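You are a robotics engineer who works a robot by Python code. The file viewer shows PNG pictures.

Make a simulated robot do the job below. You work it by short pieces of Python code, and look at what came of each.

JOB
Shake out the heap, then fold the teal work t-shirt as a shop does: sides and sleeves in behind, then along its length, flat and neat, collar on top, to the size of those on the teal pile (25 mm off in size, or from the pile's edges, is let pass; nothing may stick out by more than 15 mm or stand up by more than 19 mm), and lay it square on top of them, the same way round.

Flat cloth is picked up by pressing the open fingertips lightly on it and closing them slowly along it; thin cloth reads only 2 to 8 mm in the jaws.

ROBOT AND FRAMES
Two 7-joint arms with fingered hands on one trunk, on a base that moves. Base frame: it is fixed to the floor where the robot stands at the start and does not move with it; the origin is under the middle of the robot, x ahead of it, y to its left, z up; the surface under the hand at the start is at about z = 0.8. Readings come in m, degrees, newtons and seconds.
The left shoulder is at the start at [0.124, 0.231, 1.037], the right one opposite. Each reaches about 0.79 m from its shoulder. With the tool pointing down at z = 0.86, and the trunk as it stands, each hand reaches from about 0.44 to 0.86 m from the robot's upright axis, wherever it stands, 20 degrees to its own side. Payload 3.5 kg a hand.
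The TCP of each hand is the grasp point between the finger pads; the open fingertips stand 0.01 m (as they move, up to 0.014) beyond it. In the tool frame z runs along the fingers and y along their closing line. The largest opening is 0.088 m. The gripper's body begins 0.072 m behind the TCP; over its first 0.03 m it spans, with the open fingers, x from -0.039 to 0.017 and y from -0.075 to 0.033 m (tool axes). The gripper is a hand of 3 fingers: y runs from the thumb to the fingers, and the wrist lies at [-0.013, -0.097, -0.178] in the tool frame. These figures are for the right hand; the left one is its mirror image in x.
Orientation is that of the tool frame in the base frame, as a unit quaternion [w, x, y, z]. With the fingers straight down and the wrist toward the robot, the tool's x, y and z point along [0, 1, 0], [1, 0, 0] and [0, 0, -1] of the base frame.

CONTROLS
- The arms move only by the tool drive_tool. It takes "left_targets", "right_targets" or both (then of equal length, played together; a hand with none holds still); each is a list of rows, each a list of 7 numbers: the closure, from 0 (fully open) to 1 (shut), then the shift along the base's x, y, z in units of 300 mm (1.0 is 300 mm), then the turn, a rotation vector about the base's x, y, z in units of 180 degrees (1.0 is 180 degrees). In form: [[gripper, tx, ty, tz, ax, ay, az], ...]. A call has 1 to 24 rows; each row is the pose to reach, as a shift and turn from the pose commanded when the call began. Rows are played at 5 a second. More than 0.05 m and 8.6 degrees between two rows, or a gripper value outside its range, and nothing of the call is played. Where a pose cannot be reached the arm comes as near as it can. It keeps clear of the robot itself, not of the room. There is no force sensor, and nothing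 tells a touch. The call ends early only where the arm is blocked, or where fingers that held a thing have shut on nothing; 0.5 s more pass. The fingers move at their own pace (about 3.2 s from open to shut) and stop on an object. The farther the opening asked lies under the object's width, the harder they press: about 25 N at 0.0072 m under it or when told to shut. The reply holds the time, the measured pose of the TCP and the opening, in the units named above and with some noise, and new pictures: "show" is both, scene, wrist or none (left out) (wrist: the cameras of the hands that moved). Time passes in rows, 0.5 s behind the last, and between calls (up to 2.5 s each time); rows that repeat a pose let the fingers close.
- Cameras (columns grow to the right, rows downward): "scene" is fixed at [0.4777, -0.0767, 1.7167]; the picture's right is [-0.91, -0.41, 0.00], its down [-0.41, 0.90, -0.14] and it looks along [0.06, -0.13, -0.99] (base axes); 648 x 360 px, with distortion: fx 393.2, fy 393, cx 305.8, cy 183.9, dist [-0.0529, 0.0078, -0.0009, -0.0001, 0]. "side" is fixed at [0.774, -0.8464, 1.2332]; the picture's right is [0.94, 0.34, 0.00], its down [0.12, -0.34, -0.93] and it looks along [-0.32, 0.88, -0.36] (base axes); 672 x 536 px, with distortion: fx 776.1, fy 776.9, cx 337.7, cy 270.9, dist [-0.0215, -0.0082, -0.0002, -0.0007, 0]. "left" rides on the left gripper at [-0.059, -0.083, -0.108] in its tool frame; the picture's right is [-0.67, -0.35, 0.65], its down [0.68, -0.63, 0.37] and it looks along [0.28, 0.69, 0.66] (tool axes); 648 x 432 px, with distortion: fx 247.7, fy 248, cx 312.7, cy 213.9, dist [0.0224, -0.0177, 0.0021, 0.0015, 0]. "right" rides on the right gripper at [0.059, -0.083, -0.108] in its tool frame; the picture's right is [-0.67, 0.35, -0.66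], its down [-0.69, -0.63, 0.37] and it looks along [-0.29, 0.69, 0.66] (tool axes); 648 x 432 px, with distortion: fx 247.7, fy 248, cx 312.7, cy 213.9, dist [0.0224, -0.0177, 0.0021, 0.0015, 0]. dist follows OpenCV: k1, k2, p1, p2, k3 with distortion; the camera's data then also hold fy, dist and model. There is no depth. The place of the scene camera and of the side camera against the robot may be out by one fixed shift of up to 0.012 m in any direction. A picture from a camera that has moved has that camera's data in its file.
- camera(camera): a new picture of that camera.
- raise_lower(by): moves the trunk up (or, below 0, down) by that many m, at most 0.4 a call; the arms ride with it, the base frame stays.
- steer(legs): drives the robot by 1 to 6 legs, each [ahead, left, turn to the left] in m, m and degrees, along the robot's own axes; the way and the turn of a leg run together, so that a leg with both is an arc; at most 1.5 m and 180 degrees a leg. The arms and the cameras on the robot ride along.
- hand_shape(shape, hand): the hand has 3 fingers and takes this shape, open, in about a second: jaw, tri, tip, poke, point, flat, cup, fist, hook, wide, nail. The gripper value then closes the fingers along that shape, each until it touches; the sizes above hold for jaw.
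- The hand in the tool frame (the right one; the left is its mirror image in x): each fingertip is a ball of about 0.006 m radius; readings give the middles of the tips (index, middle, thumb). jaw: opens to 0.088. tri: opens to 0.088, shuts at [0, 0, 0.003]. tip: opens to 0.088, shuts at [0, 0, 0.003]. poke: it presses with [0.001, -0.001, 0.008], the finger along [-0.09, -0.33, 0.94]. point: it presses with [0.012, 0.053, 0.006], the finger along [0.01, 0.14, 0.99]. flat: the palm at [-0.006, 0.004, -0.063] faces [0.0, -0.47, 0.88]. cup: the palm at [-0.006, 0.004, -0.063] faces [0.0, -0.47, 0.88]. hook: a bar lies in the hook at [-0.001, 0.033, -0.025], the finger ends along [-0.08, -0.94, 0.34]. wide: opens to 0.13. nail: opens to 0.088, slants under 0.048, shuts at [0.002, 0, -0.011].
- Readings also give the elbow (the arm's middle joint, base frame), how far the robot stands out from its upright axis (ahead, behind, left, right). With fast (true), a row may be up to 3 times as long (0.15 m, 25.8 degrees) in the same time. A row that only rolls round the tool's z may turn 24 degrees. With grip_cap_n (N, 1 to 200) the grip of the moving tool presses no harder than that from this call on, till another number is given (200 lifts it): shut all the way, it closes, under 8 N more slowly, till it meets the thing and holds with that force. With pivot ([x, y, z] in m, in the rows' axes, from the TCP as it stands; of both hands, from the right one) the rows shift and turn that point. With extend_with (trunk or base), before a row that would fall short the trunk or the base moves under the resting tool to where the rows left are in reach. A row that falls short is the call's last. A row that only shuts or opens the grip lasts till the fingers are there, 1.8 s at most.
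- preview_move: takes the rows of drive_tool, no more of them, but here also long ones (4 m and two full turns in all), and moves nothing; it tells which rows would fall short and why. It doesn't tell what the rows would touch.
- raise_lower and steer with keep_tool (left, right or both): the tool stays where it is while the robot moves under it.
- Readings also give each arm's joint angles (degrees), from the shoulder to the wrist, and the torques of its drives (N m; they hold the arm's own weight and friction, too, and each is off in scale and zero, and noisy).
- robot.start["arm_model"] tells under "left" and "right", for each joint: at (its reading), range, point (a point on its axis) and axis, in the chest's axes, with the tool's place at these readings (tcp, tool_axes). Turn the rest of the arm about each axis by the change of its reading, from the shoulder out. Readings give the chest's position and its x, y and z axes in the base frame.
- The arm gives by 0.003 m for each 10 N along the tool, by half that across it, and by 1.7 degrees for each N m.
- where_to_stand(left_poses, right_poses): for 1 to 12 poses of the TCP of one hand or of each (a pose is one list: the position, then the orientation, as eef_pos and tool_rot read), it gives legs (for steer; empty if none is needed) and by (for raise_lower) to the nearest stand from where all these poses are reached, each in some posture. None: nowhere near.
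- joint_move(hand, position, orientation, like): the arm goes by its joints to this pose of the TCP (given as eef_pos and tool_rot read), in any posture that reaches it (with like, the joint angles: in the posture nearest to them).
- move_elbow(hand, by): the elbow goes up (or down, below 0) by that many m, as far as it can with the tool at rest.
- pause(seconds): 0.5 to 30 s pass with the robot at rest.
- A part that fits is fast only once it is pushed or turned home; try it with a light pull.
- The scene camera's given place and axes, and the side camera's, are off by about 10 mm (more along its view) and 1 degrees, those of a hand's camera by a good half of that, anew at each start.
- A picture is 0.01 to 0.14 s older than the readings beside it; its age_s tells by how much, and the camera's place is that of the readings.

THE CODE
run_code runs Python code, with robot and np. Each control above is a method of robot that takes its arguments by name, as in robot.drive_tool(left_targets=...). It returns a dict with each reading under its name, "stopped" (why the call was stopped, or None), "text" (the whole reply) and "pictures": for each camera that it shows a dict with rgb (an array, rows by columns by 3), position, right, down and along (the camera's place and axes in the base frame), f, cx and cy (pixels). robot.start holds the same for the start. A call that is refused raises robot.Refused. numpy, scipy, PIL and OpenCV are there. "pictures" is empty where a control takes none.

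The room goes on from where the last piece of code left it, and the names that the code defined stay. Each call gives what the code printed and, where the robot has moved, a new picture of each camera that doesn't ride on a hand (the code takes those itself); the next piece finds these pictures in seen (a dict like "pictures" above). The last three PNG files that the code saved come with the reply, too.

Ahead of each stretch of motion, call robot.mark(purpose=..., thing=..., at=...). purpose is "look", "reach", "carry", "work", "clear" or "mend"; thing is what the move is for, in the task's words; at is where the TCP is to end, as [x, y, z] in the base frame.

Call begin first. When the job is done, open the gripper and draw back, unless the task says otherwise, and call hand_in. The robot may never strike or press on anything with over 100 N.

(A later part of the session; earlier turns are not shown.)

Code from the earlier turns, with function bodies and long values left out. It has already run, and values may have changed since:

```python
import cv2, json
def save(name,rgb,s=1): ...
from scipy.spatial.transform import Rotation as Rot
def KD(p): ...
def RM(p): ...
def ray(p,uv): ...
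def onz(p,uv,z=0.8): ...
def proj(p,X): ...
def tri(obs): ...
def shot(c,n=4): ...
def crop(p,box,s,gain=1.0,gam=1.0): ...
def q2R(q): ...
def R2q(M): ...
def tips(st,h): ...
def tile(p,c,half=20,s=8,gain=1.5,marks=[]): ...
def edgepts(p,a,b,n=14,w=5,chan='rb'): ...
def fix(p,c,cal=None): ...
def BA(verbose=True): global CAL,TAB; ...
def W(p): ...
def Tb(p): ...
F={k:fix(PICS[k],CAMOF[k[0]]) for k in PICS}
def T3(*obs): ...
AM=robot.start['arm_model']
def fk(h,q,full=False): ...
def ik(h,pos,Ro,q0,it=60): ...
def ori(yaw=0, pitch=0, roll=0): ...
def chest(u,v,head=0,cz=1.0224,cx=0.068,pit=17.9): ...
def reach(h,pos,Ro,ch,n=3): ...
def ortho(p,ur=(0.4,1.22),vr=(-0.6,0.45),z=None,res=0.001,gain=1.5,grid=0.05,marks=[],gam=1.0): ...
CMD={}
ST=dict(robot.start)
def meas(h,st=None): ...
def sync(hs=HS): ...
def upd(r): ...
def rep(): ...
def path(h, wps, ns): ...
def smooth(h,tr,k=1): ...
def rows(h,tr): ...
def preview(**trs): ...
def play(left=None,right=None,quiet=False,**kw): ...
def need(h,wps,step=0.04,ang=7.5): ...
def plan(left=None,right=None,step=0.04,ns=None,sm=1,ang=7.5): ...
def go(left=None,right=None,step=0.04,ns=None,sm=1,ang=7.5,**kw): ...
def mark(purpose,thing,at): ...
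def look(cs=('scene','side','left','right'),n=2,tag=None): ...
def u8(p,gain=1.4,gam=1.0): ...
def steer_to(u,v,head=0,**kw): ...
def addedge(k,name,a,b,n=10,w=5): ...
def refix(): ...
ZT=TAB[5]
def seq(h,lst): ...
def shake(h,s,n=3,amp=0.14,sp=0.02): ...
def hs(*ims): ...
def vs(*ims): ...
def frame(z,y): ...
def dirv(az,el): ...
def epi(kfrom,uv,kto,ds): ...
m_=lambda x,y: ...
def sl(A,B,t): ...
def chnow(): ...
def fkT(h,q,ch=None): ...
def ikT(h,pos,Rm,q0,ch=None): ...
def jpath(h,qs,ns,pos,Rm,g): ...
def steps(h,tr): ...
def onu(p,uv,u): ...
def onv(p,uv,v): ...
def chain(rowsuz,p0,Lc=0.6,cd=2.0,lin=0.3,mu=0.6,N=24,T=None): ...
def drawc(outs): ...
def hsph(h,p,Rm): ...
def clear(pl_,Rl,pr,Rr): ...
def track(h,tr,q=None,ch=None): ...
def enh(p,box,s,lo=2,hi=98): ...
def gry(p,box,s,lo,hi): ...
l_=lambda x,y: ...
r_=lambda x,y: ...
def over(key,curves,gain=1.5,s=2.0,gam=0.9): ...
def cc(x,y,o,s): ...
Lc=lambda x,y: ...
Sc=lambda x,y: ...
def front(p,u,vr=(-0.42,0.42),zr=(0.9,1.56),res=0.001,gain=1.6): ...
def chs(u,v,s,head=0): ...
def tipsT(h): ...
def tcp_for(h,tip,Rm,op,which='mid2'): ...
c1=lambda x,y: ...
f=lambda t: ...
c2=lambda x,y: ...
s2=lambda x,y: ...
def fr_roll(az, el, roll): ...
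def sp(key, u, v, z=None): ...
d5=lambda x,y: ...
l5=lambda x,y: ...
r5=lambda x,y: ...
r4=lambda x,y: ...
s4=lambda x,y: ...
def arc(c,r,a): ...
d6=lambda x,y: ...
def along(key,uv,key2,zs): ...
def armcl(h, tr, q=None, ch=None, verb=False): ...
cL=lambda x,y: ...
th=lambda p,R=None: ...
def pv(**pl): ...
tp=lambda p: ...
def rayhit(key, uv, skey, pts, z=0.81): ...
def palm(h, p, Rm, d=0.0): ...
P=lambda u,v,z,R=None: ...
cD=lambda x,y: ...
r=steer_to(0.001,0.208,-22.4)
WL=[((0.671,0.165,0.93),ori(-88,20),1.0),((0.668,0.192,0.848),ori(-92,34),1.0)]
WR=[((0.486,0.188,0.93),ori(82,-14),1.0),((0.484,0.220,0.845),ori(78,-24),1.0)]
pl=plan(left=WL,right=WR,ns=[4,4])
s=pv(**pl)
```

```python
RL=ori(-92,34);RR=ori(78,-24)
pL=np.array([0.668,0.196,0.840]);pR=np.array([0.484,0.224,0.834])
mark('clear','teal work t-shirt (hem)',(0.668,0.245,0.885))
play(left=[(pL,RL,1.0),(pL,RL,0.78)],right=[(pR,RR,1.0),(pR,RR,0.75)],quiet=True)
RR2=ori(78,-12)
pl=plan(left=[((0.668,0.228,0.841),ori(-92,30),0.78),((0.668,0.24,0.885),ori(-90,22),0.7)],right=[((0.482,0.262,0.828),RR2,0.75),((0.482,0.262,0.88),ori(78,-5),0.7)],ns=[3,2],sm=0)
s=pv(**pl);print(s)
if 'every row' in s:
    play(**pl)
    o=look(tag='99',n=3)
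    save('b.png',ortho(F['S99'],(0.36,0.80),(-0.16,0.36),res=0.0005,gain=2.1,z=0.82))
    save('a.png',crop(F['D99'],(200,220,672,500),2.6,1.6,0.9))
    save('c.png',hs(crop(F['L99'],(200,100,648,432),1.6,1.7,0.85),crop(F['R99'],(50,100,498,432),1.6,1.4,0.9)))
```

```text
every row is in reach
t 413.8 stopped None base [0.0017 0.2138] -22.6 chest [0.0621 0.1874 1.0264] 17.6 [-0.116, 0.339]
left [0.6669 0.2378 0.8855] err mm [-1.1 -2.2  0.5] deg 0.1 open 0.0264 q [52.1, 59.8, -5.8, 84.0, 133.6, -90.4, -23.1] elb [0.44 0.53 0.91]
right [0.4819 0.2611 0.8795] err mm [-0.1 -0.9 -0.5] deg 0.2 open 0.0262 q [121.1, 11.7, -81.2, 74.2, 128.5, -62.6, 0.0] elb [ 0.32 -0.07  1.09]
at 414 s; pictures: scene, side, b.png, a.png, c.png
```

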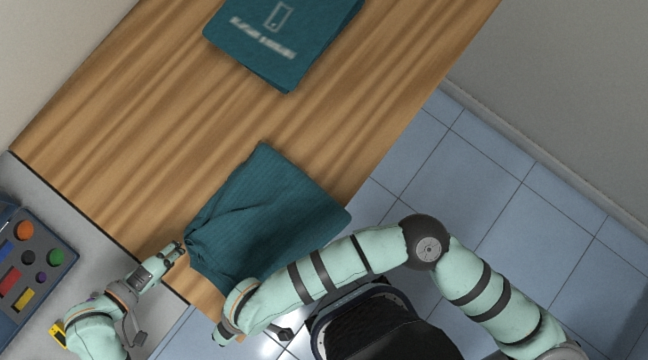

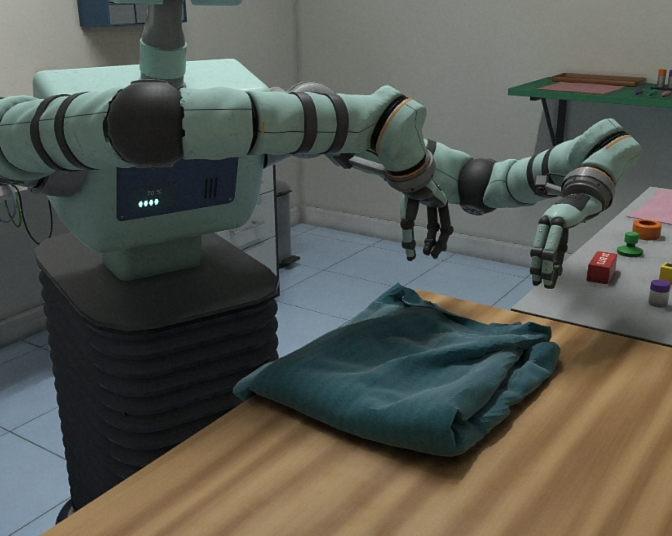

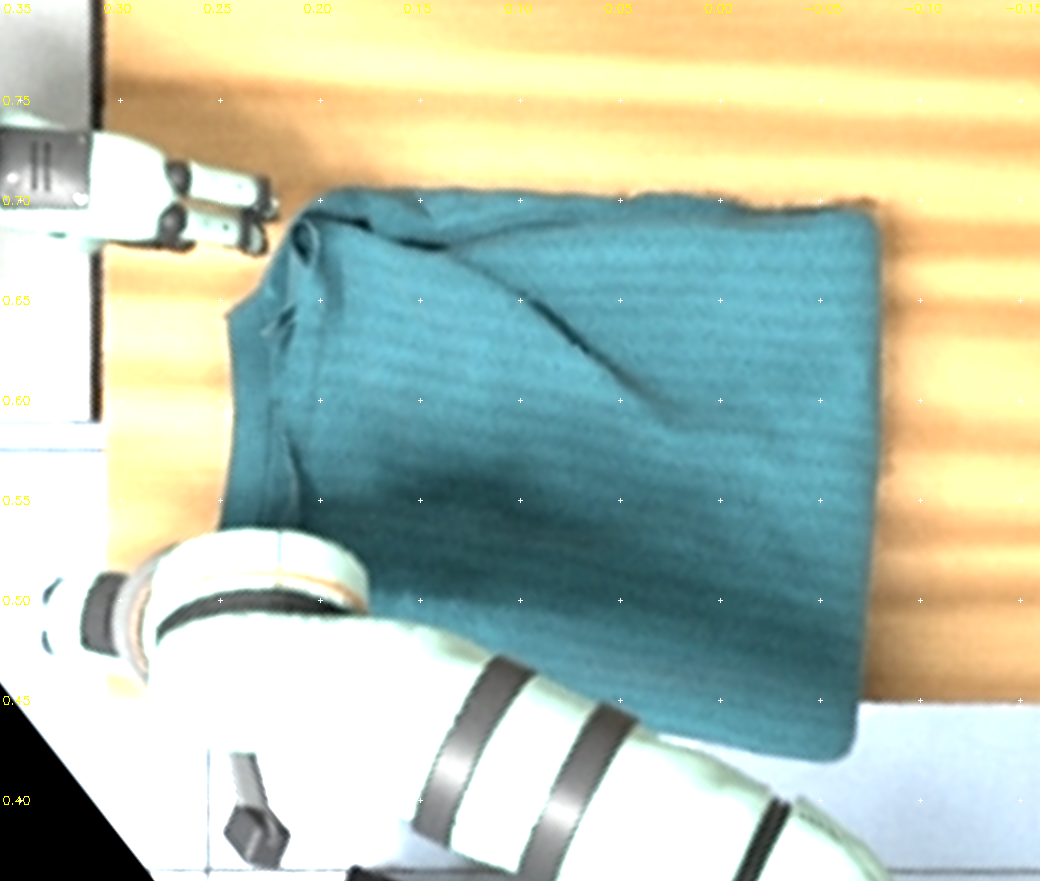

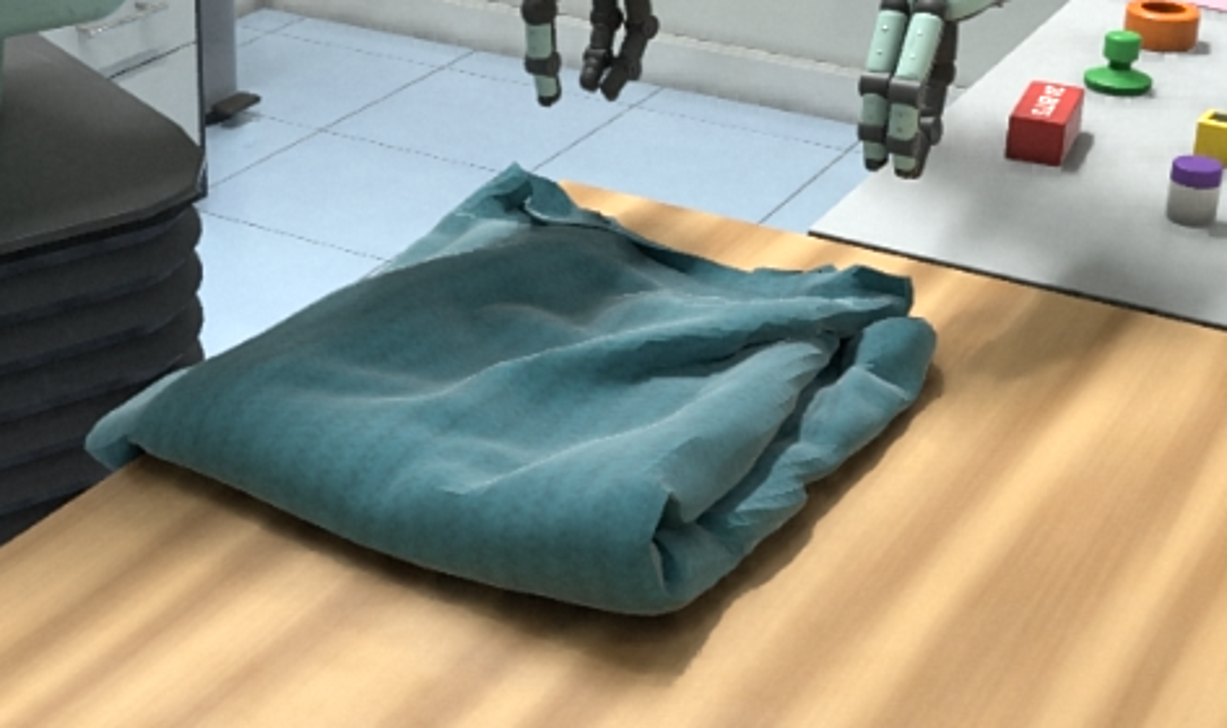

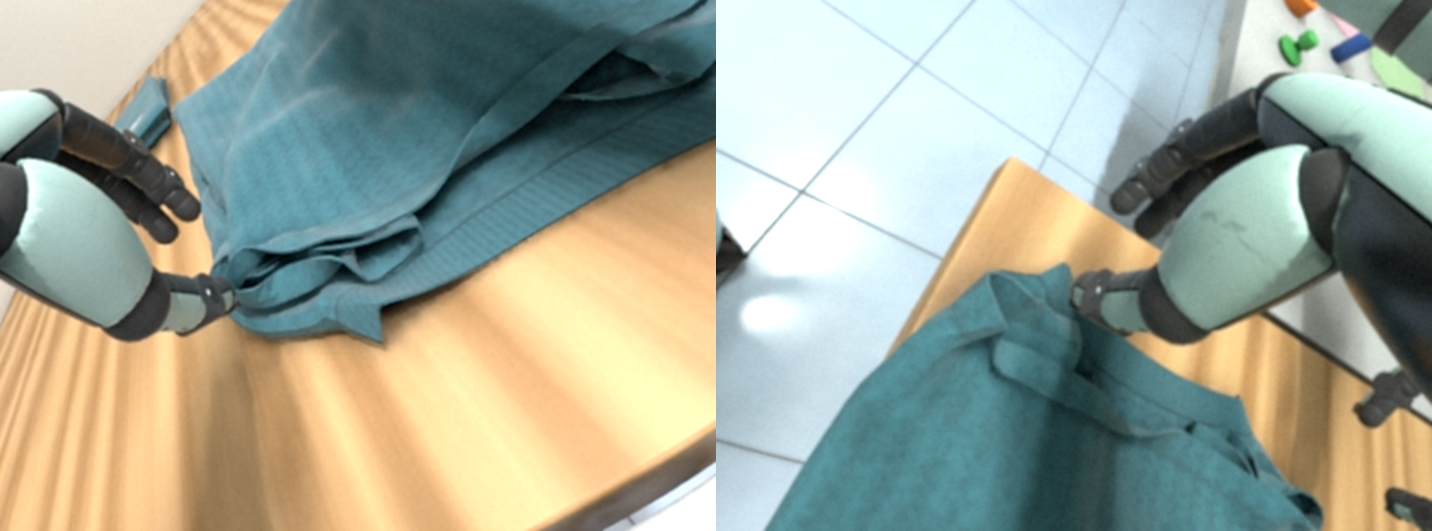

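```python
cD=lambda x,y:('D99',cc(x,y,(200,220),2.6))
rid=[(0.678,0.15),(0.66,0.11),(0.63,0.075),(0.59,0.02),(0.55,-0.02)]
for xy in[(800,325),(700,345),(600,365),(480,400)]: print('diag ridge',rayhit(*cD(*xy),'S99',rid,0.82))
far=[(0.677,0.135),(0.69,0.08),(0.693,0.0),(0.695,-0.07)]
for xy in[(835,340),(750,410),(668,490)]: print('far upper',rayhit(*cD(*xy),'S99',far,0.82))
print('far hem corner',T3(cD(910,282),sp('S99',0.69,0.205,0.82)))
print('far shoulder',T3(cD(930,330),sp('S99',0.705,0.185,0.82)))
save('a.png',crop(F['R99'],(100,220,480,432),3.4,1.5,0.9))
```

```text
diag ridge (array([0.667, 0.132, 0.838]), np.float64(0.5))
diag ridge (array([0.639, 0.088, 0.839]), np.float64(0.1))
diag ridge (array([0.61 , 0.05 , 0.838]), np.float64(0.6))
diag ridge (array([0.576, 0.008, 0.831]), np.float64(0.6))
far upper (array([0.678, 0.135, 0.831]), np.float64(5.6))
far upper (array([0.686, 0.032, 0.847]), np.float64(0.3))
far upper (array([ 0.687, -0.046,  0.85 ]), np.float64(0.5))
far hem corner (array([0.6885, 0.2032, 0.8357]), [[-2.0, 0.5], [-1.1, -0.2]])
far shoulder (array([0.7059, 0.1853, 0.8233]), [[-1.5, 0.4], [-0.8, -0.2]])
at 414 s; pictures: a.png
```

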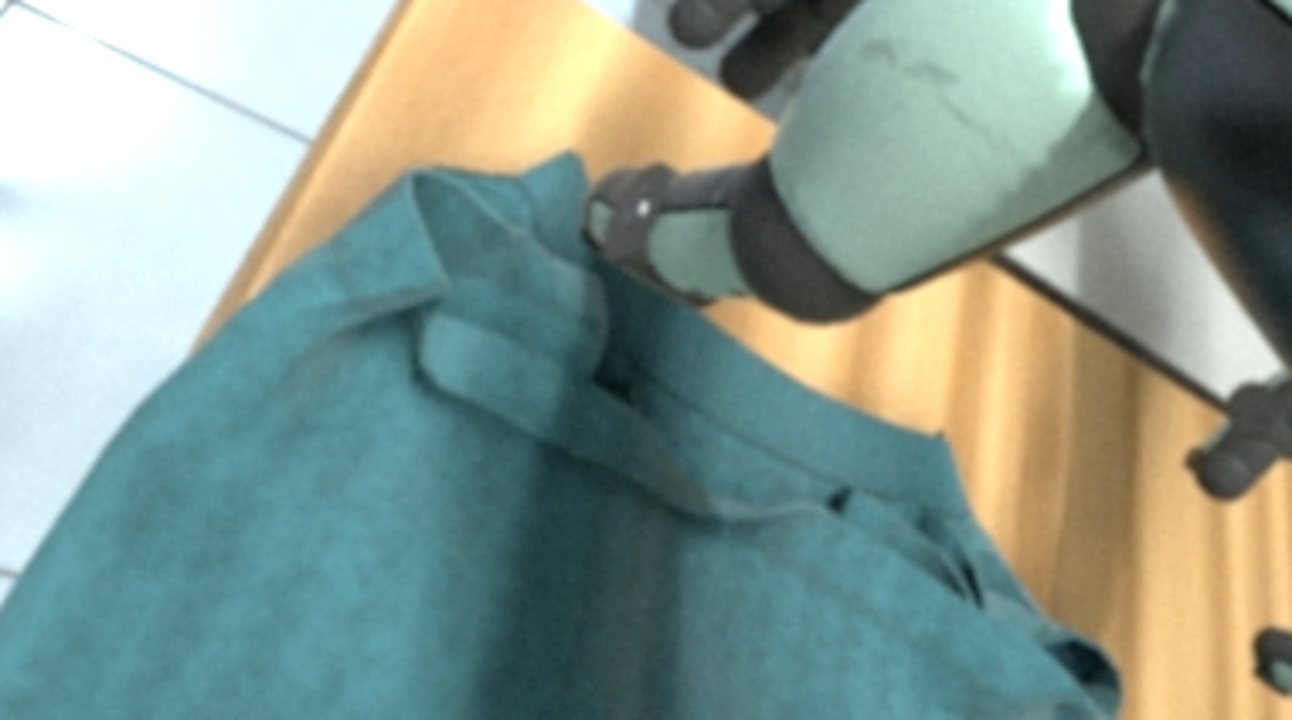

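```python
for ro in(30,-30): print(ro,(ori(85,0,ro)[:,2]).round(2))
Rq=ori(85,0,30) if ori(85,0,30)[0,2]>0 else ori(85,0,-30)
g=0.45
pq=np.array([0.672,-0.024,0.8195])
mark('work','teal work t-shirt (press the fold flat)',pq)
pl=plan(right=[((0.55,0.12,0.91),sl(CMD['right'][1],Rq,0.4),g),(pq+[-0.003,0,0.065],Rq,g),(pq+[0,0,0.012],Rq,g),(pq,Rq,g)],ns=[5,5,3,2],sm=0)
print(min(clear(*CMD['left'],a[0],a[1]) for a in pl['right']));armcl('right',pl['right'][-1:],verb=True)
s=pv(**pl);print(s)
if 'every row' in s:
    play(**pl);print(tipsT('right').round(4),ST['right_joint torques'])
    o=look(('side',),tag='100',n=2)
    play(**plan(right=[(pq+[-0.01,0,0.07],Rq,g)],ns=[3],sm=0))
    o=look(tag='101',n=3)
    save('a.png',vs(crop(F['D100'],(200,280,620,480),2.6,1.6,0.9),crop(F['D101'],(200,280,620,480),2.6,1.6,0.9)))
```

```text
30 [-0.5   0.04 -0.87]
-30 [ 0.5  -0.04 -0.87]
0.08807201562599122
[ 0.672 -0.024  0.82 ] elb [ 0.3  -0.17  0.99] wr [ 0.59 -0.11  0.98] 0.182 0.0003 [ 97.  25. -64.  45. 126. -62. -73.]
every row is in reach
t 417.1 stopped None base [0.0017 0.2138] -22.6 chest [0.0607 0.1873 1.0283] 17.4 [-0.116, 0.339]
left [0.6668 0.2384 0.8854] err mm [-1.2 -1.6  0.4] deg 0.2 open 0.0264 q [51.8, 59.5, -5.8, 83.6, 133.6, -90.4, -23.7] elb [0.44 0.53 0.91]
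right [ 0.6715 -0.0253  0.8214] err mm [-0.5 -1.3  1.9] deg 0.4 open 0.0471 q [96.0, 25.2, -62.1, 46.0, 124.8, -63.5, -71.7] elb [ 0.3  -0.17  0.99]
[[ 0.6709  0.0047  0.8165]
 [ 0.6852  0.0038  0.8229]
 [ 0.6708 -0.0564  0.8195]] [8.84, 3.57, 3.77, 0.63, -0.08, -0.35, 0.03]
t 418.7 stopped None base [0.0017 0.2138] -22.6 chest [0.0619 0.1869 1.0276] 17.5 [-0.116, 0.339]
left [0.6674 0.2383 0.8851] err mm [-0.6 -1.7  0.1] deg 0.1 open 0.0264 q [51.9, 59.7, -5.7, 83.7, 133.7, -90.4, -23.6] elb [0.44 0.53 0.91]
right [ 0.662  -0.0251  0.8892] err mm [ 0.  -1.1 -0.3] deg 0.4 open 0.0484 q [101.7, 30.8, -63.5, 53.6, 127.4, -67.0, -62.8] elb [ 0.3  -0.19  1.03]
at 419 s; pictures: scene, side, a.png
```

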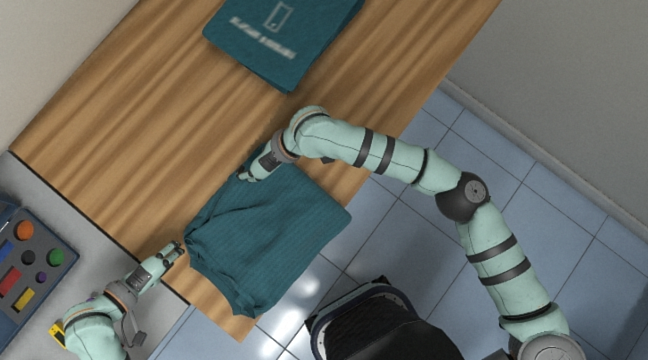

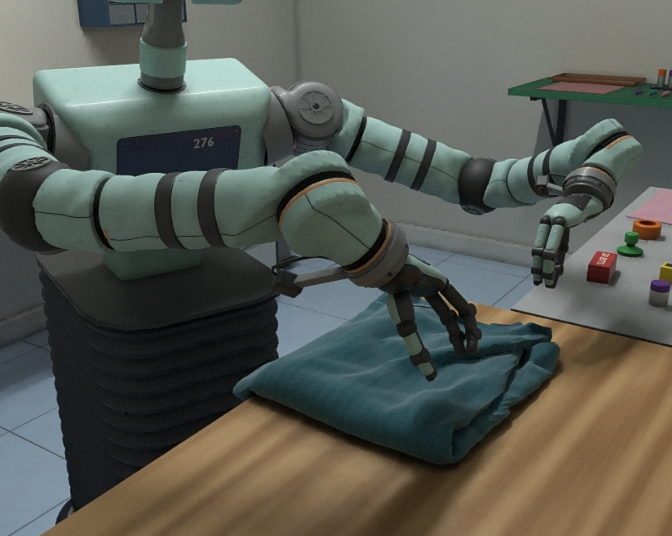

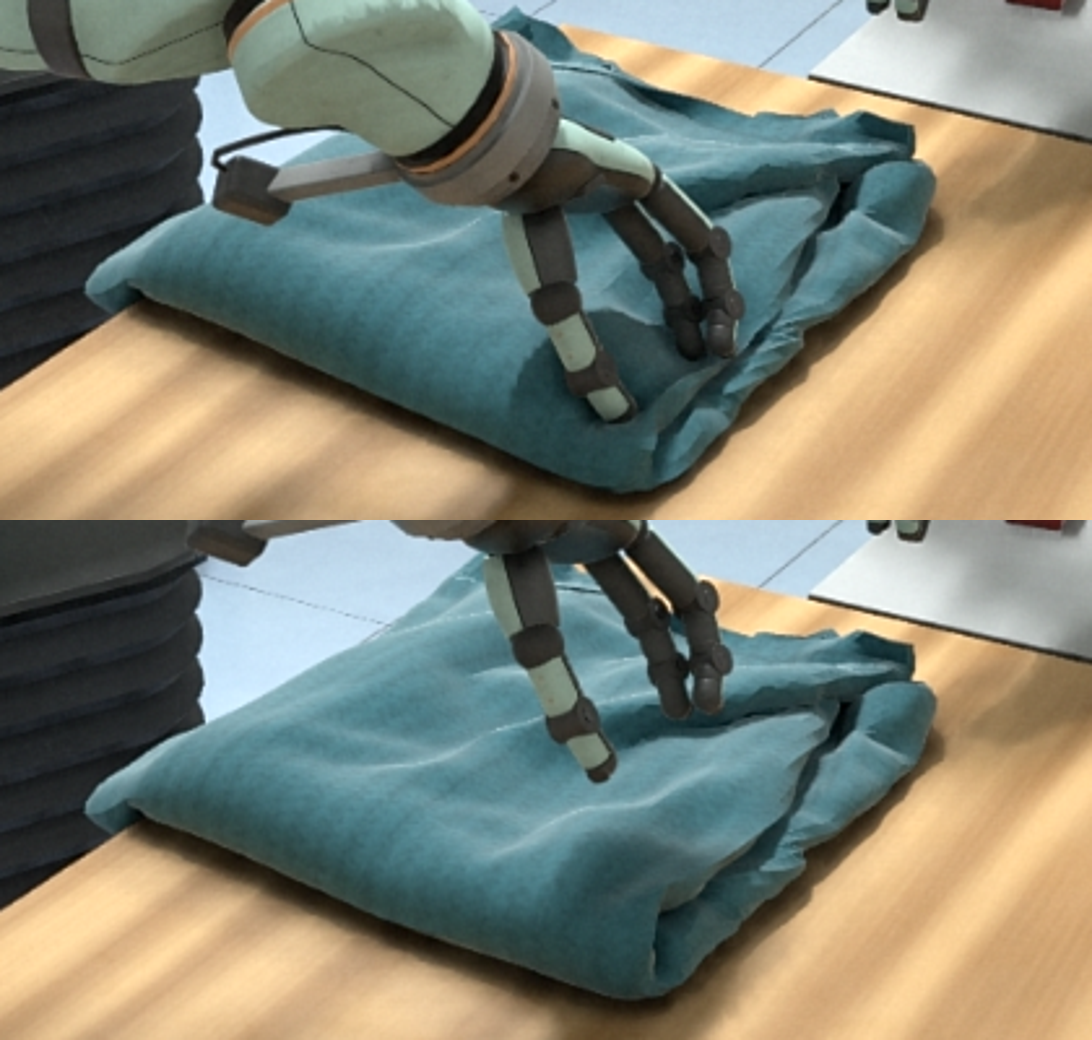

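```python
from scipy import ndimage as ndi
import matplotlib
from matplotlib import cm
def rect(p,ur,vr,z,res):
    us=np.arange(ur[1],ur[0],-res);vs_=np.arange(vr[1],vr[0],-res);UU,VV=np.meshgrid(us,vs_,indexing='ij')
    uv=proj(p,W(np.c_[UU.ravel(),VV.ravel(),np.full(UU.size,z)])).astype(np.float32)
    im=np.asarray(p['rgb'],np.float32);g=np.log(im[...,1]+im[...,2]+5);teal=((im[...,2]>1.12*im[...,0])&(im[...,1]>1.12*im[...,0])&(im[...,1]<1.2*im[...,2])).astype(np.float32)
    mx,my=uv[:,0].reshape(UU.shape),uv[:,1].reshape(UU.shape)
    return cv2.remap(g,mx,my,cv2.INTER_CUBIC),cv2.remap(teal,mx,my,cv2.INTER_LINEAR)
def hmap(pairs,ur,vr,zs,res=0.001,s1=1.5,s2=5,win=9):
    C=[];Wt=[]
    G=lambda a,s:cv2.GaussianBlur(a,(0,0),s)
    for z in zs:
        R={}
        for k in set(sum(pairs,())):
            a,m=rect(F[k],ur,vr,z,res);d=G(a,s1)-G(a,s2);d=d/np.sqrt(G(d*d,5)+1e-6);R[k]=(d,(G(m,3)>0.9).astype(np.float32))
        c=0;w=0
        for a,b in pairs:
            m=R[a][1]*R[b][1];c=c+G(R[a][0]*R[b][0]*m,win);w=w+G(m,win)
        C.append(c/(w+0.15));Wt.append(w)
    C=ndi.gaussian_filter1d(np.array(C),0.8,axis=0);i=C.argmax(0)
    return np.array(zs)[i],C.max(0)
def showh(H,Q,ur,vr,z0,res=0.001,q=0.25,s=3,hmax=0.06):
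    a=(cm.turbo(np.clip((H-z0)/hmax,0,1))[...,:3]*255*(Q>q)[...,None]).astype(np.uint8);a=cv2.resize(a,None,fx=s,fy=s,interpolation=cv2.INTER_NEAREST)
    for u in np.arange(np.ceil(ur[0]/0.025),ur[1]/0.025)*0.025:
        y=int((ur[1]-u)/res);cv2.putText(a,'%.3f'%u,(0,y*s+4),0,0.4,(255,255,255),1)
        for v in np.arange(np.ceil(vr[0]/0.025),vr[1]/0.025)*0.025:
            x=int((vr[1]-v)/res)
            if 0<=y<H.shape[0] and 0<=x<H.shape[1] and Q[y,x]>q: cv2.putText(a,'%d'%round(1000*(H[y,x]-z0)),(x*s-8,y*s+4),0,0.45,(0,0,0),1)
    for v in np.arange(np.ceil(vr[0]/0.05),vr[1]/0.05)*0.05: cv2.putText(a,'%.2f'%v,(int((vr[1]-v)/res*s)-15,12),0,0.4,(255,255,255),1)
    return a
o=look(tag='102',n=12)
ur,vr=(0.41,0.73),(-0.11,0.29);zs=np.arange(0.797,0.862,0.002)
H,Q=hmap([('S102','D102')],ur,vr,zs,s1=2,s2=6)
save('a.png',showh(H,Q,ur,vr,ZT))
save('b.png',np.hstack([ortho(F[k],ur,vr,z=0.828,res=0.0009,gain=g) for k,g in(('S102',2.3),('D102',1.9),('L102',1.5))]))
```

```text
Traceback (most recent call last):
  File "code188", line 2, in <module>
    import matplotlib
ModuleNotFoundError: No module named 'matplotlib'
at 419 s; pictures: none, as the robot has not moved
```

```python
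def rect(p,ur,vr,z,res):
    us=np.arange(ur[1],ur[0],-res);vs_=np.arange(vr[1],vr[0],-res);UU,VV=np.meshgrid(us,vs_,indexing='ij')
    uv=proj(p,W(np.c_[UU.ravel(),VV.ravel(),np.full(UU.size,z)])).astype(np.float32)
    im=np.asarray(p['rgb'],np.float32);g=np.log(im[...,1]+im[...,2]+5);teal=((im[...,2]>1.25*im[...,0])&(im[...,1]>1.25*im[...,0])&(im[...,1]<1.2*im[...,2])).astype(np.float32)
    mx,my=uv[:,0].reshape(UU.shape),uv[:,1].reshape(UU.shape)
    return cv2.remap(g,mx,my,cv2.INTER_CUBIC),cv2.remap(teal,mx,my,cv2.INTER_LINEAR)
def hmap(pairs,ur,vr,zs,res=0.001,s1=1.5,s2=5,win=9):
    C=[]
    G=lambda a,s:cv2.GaussianBlur(a,(0,0),s)
    for z in zs:
        R={}
        for k in set(sum(pairs,())):
            a,m=rect(F[k],ur,vr,z,res);d=G(a,s1)-G(a,s2);d=d/np.sqrt(G(d*d,5)+1e-6);R[k]=(d,(G(m,2)>0.9).astype(np.float32))
        c=0;w=0
        for a,b in pairs:
            m=R[a][1]*R[b][1];c=c+G(R[a][0]*R[b][0]*m,win);w=w+G(m,win)
        C.append(c/(w+0.15))
    C=ndi.gaussian_filter1d(np.array(C),0.8,axis=0);i=C.argmax(0)
    return np.array(zs)[i],C.max(0)
def showh(H,Q,ur,vr,z0,res=0.001,q=0.25,s=3,hmax=0.06):
    a=cv2.applyColorMap((255*np.clip((H-z0)/hmax,0,1)).astype(np.uint8),cv2.COLORMAP_TURBO)[...,::-1]*(Q>q)[...,None];a=cv2.resize(np.ascontiguousarray(a.astype(np.uint8)),None,fx=s,fy=s,interpolation=cv2.INTER_NEAREST)
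    for u in np.arange(np.ceil(ur[0]/0.025),ur[1]/0.025)*0.025:
        y=int((ur[1]-u)/res);cv2.putText(a,'%.3f'%u,(0,y*s+4),0,0.4,(255,255,255),1)
        for v in np.arange(np.ceil(vr[0]/0.025),vr[1]/0.025)*0.025:
            x=int((vr[1]-v)/res)
            if 0<=y<H.shape[0] and 0<=x<H.shape[1] and Q[y,x]>q: cv2.putText(a,'%d'%round(1000*(H[y,x]-z0)),(x*s-8,y*s+4),0,0.45,(0,0,0),1)
    for v in np.arange(np.ceil(vr[0]/0.05),vr[1]/0.05)*0.05: cv2.putText(a,'%.2f'%v,(int((vr[1]-v)/res*s)-15,12),0,0.4,(255,255,255),1)
    return a
from scipy import ndimage as ndi
o=look(tag='102',n=12)
ur,vr=(0.41,0.73),(-0.11,0.29);zs=np.arange(0.797,0.862,0.002)
H,Q=hmap([('S102','D102')],ur,vr,zs,s1=2,s2=6)
save('a.png',showh(H,Q,ur,vr,ZT))
save('b.png',np.hstack([ortho(F[k],ur,vr,z=0.828,res=0.0009,gain=g) for k,g in(('S102',2.3),('D102',1.9),('L102',1.5))]))
```

```text
at 419 s; pictures: a.png, b.png
```

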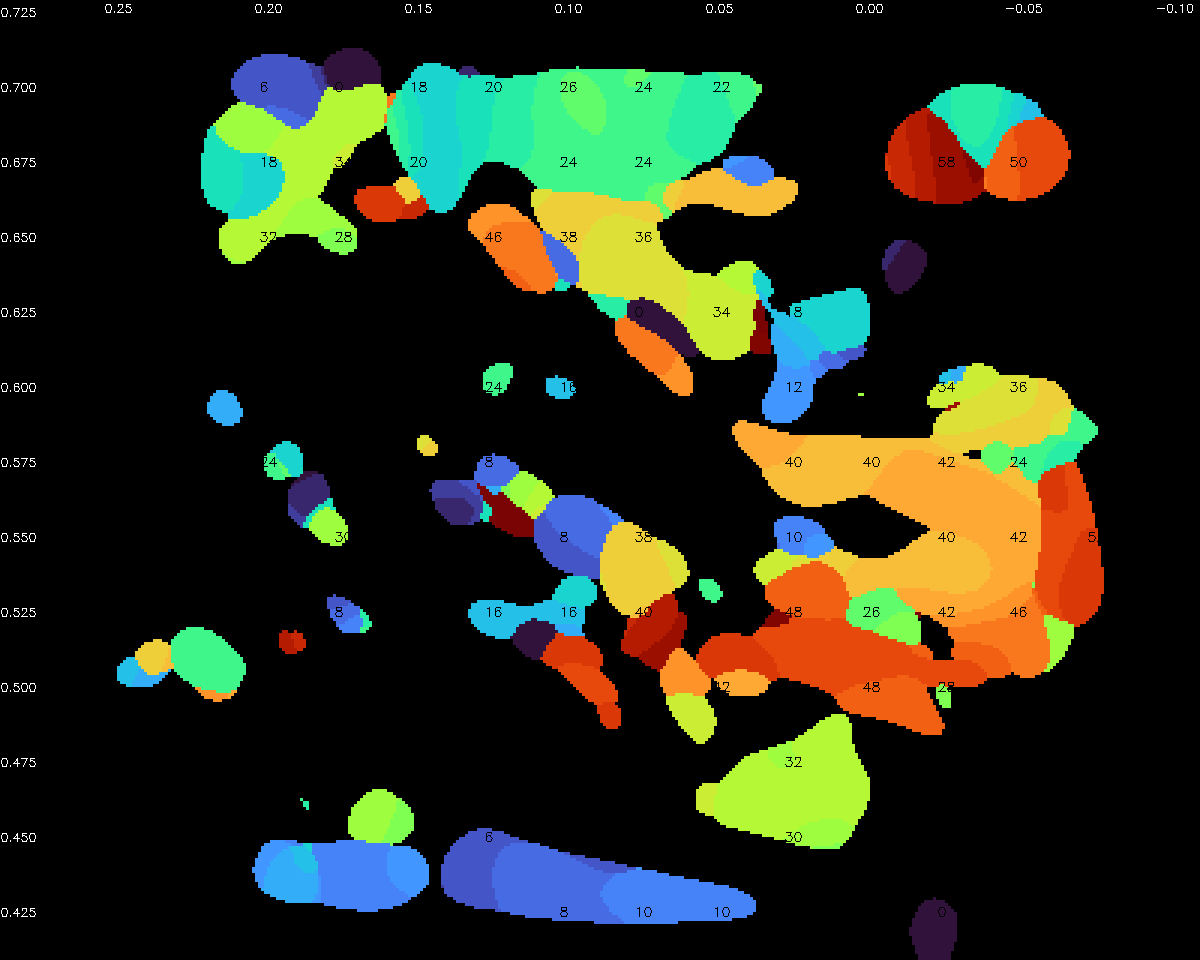

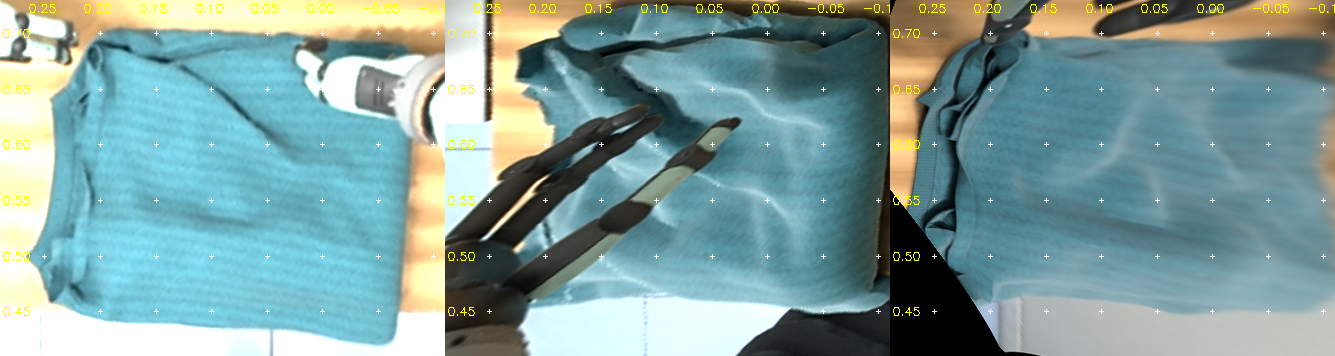

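```python
save('a.png',hs(ortho(F['S102'],(0.68,1.02),(-0.56,-0.16),res=0.0006,gain=2.2,z=0.828),ortho(F['L77'],(0.68,1.02),(-0.58,-0.18),res=0.0006,gain=1.5,z=0.828)))
save('b.png',hs(crop(F['D99'],(0,200,320,536),2.4,2.6,0.8),crop(F['S99'],(290,260,470,360),4,3,0.8)))
print(ST['stands out'])
```

```text
[0.72, 0.25, 0.54, 0.33]
at 419 s; pictures: a.png, b.png
```

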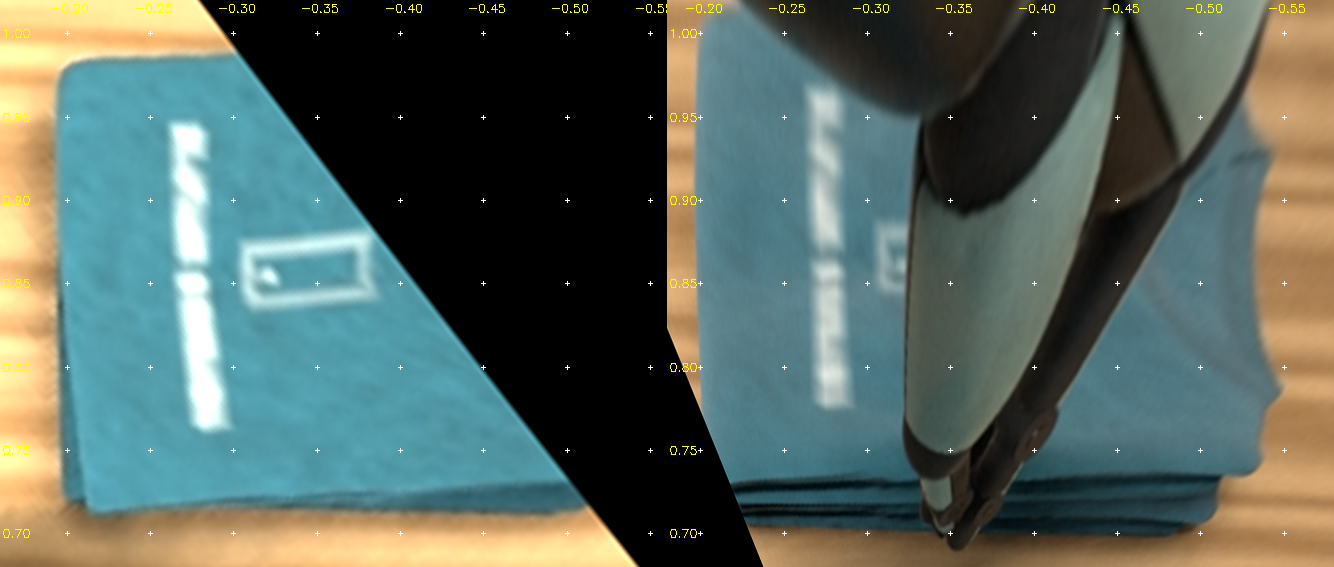

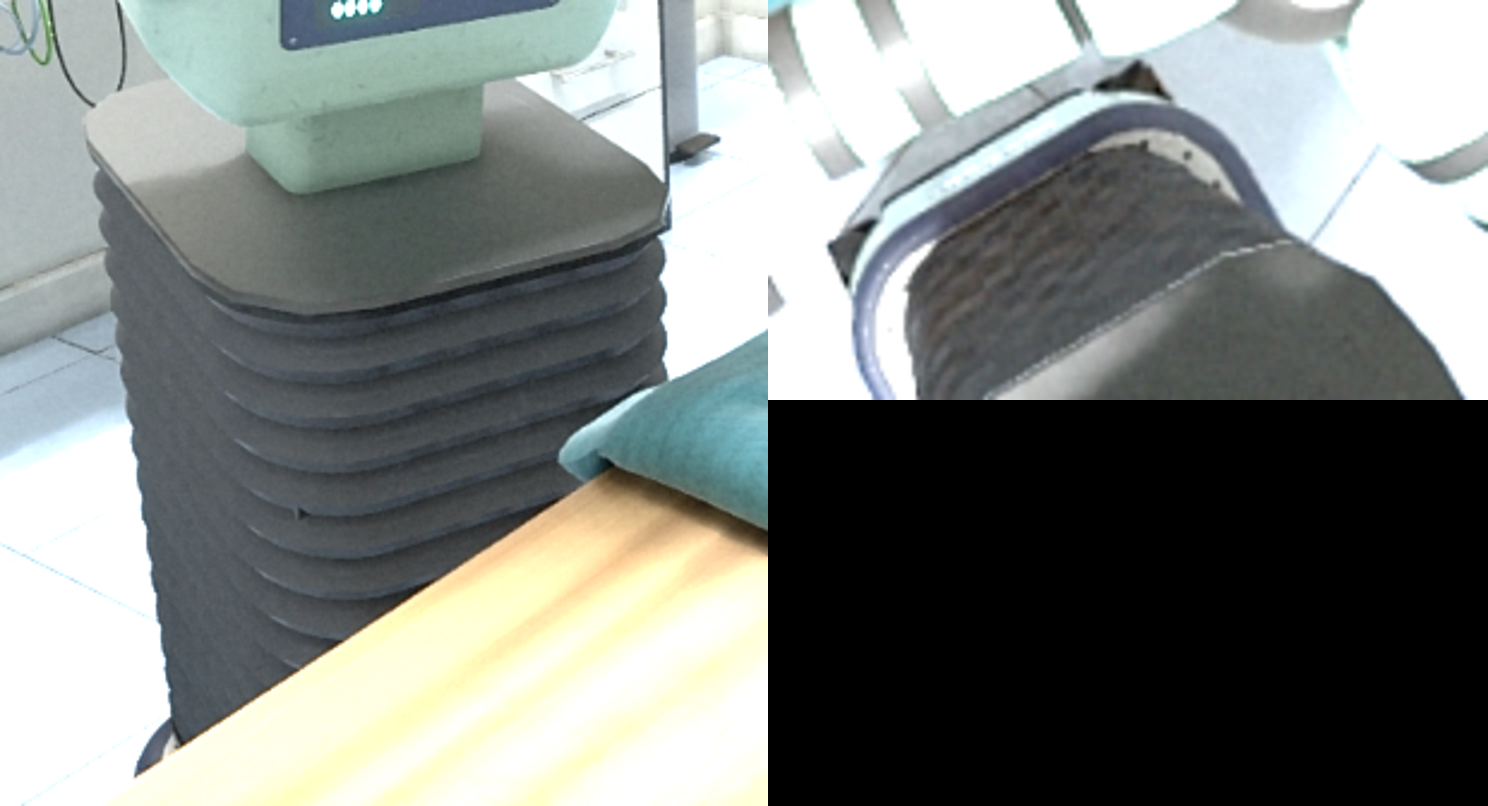

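```python
X,e=T3(('D99',cc(310,312,(0,200),2.4)),('S99',cc(1290-768,240,(290,260),4)));print(X,e)
zc=X[2];b=np.array([0.0017,0.2138]);Rb=Rot.from_euler('z',22.6,degrees=True).as_matrix()[:2,:2]
for xy in[(85,130),(190,275),(230,300),(310,312),(640,240),(668,222),(665,185)]:
    p=Tb(onz(F['D99'],cc(*xy,(0,200),2.4),zc));print(xy,(Rb@(np.ravel(p)[:2]-b)).round(3))
def oriv(yaw,pitch,lean):
    # closing along v; lean>0: fingers lean toward +u
    s=-1 if yaw>0 else 1
    return ori(yaw,pitch,s*lean)
print(oriv(-90,0,30)[:,2].round(2),oriv(90,0,30)[:,2].round(2),oriv(-90,-30,30)[:,2].round(2),oriv(90,30,30)[:,2].round(2))
```

```text
[0.146  0.0238 0.7684] [[0.5, 0.1], [0.3, -0.0]]
(85, 130) [-0.213 -0.151]
(190, 275) [ 0.11  -0.164]
(230, 300) [ 0.161 -0.155]
(310, 312) [ 0.206 -0.12 ]
(640, 240) [0.221 0.093]
(668, 222) [0.204 0.123]
(665, 185) [0.144 0.155]
[ 0.5   0.   -0.87] [ 0.5  -0.   -0.87] [ 0.5   0.43 -0.75] [ 0.5   0.43 -0.75]
at 419 s; pictures: none, as the robot has not moved
```

```python
def drape(lL,lR,yL=-90,yR=90,n=8):
    L=[];R=[]
    for t in np.linspace(0,1,n):
        a=np.radians(90-83*t);r=0.267-0.03*np.sin(np.pi*t)
        v=-0.21-r*np.cos(a);z=0.835+r*np.sin(a)
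        L.append((np.array([0.945+0.01*t,v,z]),oriv(yL,-30*t,lL),1.0));R.append((np.array([0.755+0.01*t,v-0.007,z]),oriv(yR,32*t,lR),1.0))
    return L,R
def wd(h,tr,ch):
    c,Rc=ch;s=1 if h=='right' else -1;sh=Rc@np.array(AM[h]['point'][1])+c
    return [np.linalg.norm(a[0]+a[1]@np.array([-0.013*s,-0.097,-0.178])-sh) for a in tr]
for lL,lR in[(30,20),(35,30),(40,35)]:
    L,R=drape(lL,lR);res=[]
    for v in np.arange(-0.48,-0.22,0.02):
        for hd in range(-35,6,5):
            ch=chest(0.185,v,hd,cz=1.0275);res.append((round(max(max(wd('left',L,ch)),max(wd('right',R,ch))),3),round(v,2),hd))
    print(lL,lR,sorted(res)[:4],min(clear(a[0],a[1],b[0],b[1]) for a,b in zip(L,R)))
print(wd('right',[(pq,Rq)],chnow()))
```

```text
30 20 [(np.float64(0.599), np.float64(-0.36), -15), (np.float64(0.599), np.float64(-0.32), -20), (np.float64(0.6), np.float64(-0.4), -10), (np.float64(0.603), np.float64(-0.44), -5)] 0.0589203449673122
35 30 [(np.float64(0.579), np.float64(-0.32), -20), (np.float64(0.58), np.float64(-0.36), -15), (np.float64(0.58), np.float64(-0.28), -25), (np.float64(0.582), np.float64(-0.4), -10)] 0.06056810350085308
40 35 [(np.float64(0.565), np.float64(-0.32), -20), (np.float64(0.566), np.float64(-0.36), -15), (np.float64(0.567), np.float64(-0.28), -25), (np.float64(0.568), np.float64(-0.34), -20)] 0.06005587744881949
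[np.float64(0.5642366335163781)]
at 419 s; pictures: none, as the robot has not moved
```

```python
RL=oriv(-95,11,22);RR=oriv(84,-10,18);g=0.38
hL=np.array([0.668,0.212,0.872]);hR=np.array([0.478,0.235,0.875])
mark('reach','teal work t-shirt (collar-end corners)',hL)
pl=plan(left=[((0.668,0.225,0.885),sl(CMD['left'][1],RL,0.5),g),(hL,RL,g)],right=[((0.56,0.11,0.905),sl(CMD['right'][1],RR,0.5),g),(hR,RR,g)],ns=[5,5])
print(min(clear(b[0],b[1],a[0],a[1]) for a,b in zip(pl['right'],pl['left'])));armcl('left',pl['left'][-1:],verb=True);armcl('right',pl['right'][-1:],verb=True)
s=pv(**pl);print(s)
if 'every row' in s:
    play(**pl)
    o=look(tag='103',n=3)
    save('a.png',hs(ortho(F['L103'],(0.60,0.73),(0.14,0.29),res=0.00025,gain=1.6,z=0.815,grid=0.02),ortho(F['R103'],(0.42,0.55),(0.15,0.30),res=0.00025,gain=1.5,z=0.815,grid=0.02)))
    save('c.png',hs(crop(F['L103'],(200,100,548,432),2,1.7,0.85),crop(F['R103'],(100,100,448,432),2,1.4,0.9)))
    save('b.png',ortho(F['S102'],(0.42,0.73),(0.12,0.32),res=0.0003,gain=2.4,z=0.815,grid=0.02))
```

```text
0.06152492011948195
[0.668 0.212 0.872] elb [0.44 0.53 0.9 ] wr [0.62 0.34 1.02] 0.102 0.0 [ 50.  58.  -8.  99. 107. -81. -25.]
[0.478 0.235 0.875] elb [ 0.32 -0.09  1.11] wr [0.43 0.17 1.06] 0.266 0.0001 [123.  17. -84.  89. 108. -58.   3.]
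every row is in reach
t 421.2 stopped None base [0.0017 0.2138] -22.6 chest [0.0618 0.1877 1.0269] 17.6 [-0.116, 0.339]
left [0.6671 0.2107 0.8722] err mm [-0.9 -1.3  0.2] deg 0.2 open 0.0535 q [49.9, 58.3, -7.7, 99.8, 107.3, -81.1, -24.8] elb [0.44 0.53 0.9 ]
right [0.4769 0.2339 0.874 ] err mm [-1.1 -1.1 -1. ] deg 0.1 open 0.0539 q [123.0, 17.6, -84.0, 90.1, 107.7, -58.1, 3.6] elb [ 0.32 -0.09  1.11]
at 421 s; pictures: scene, side, a.png, c.png, b.png
```

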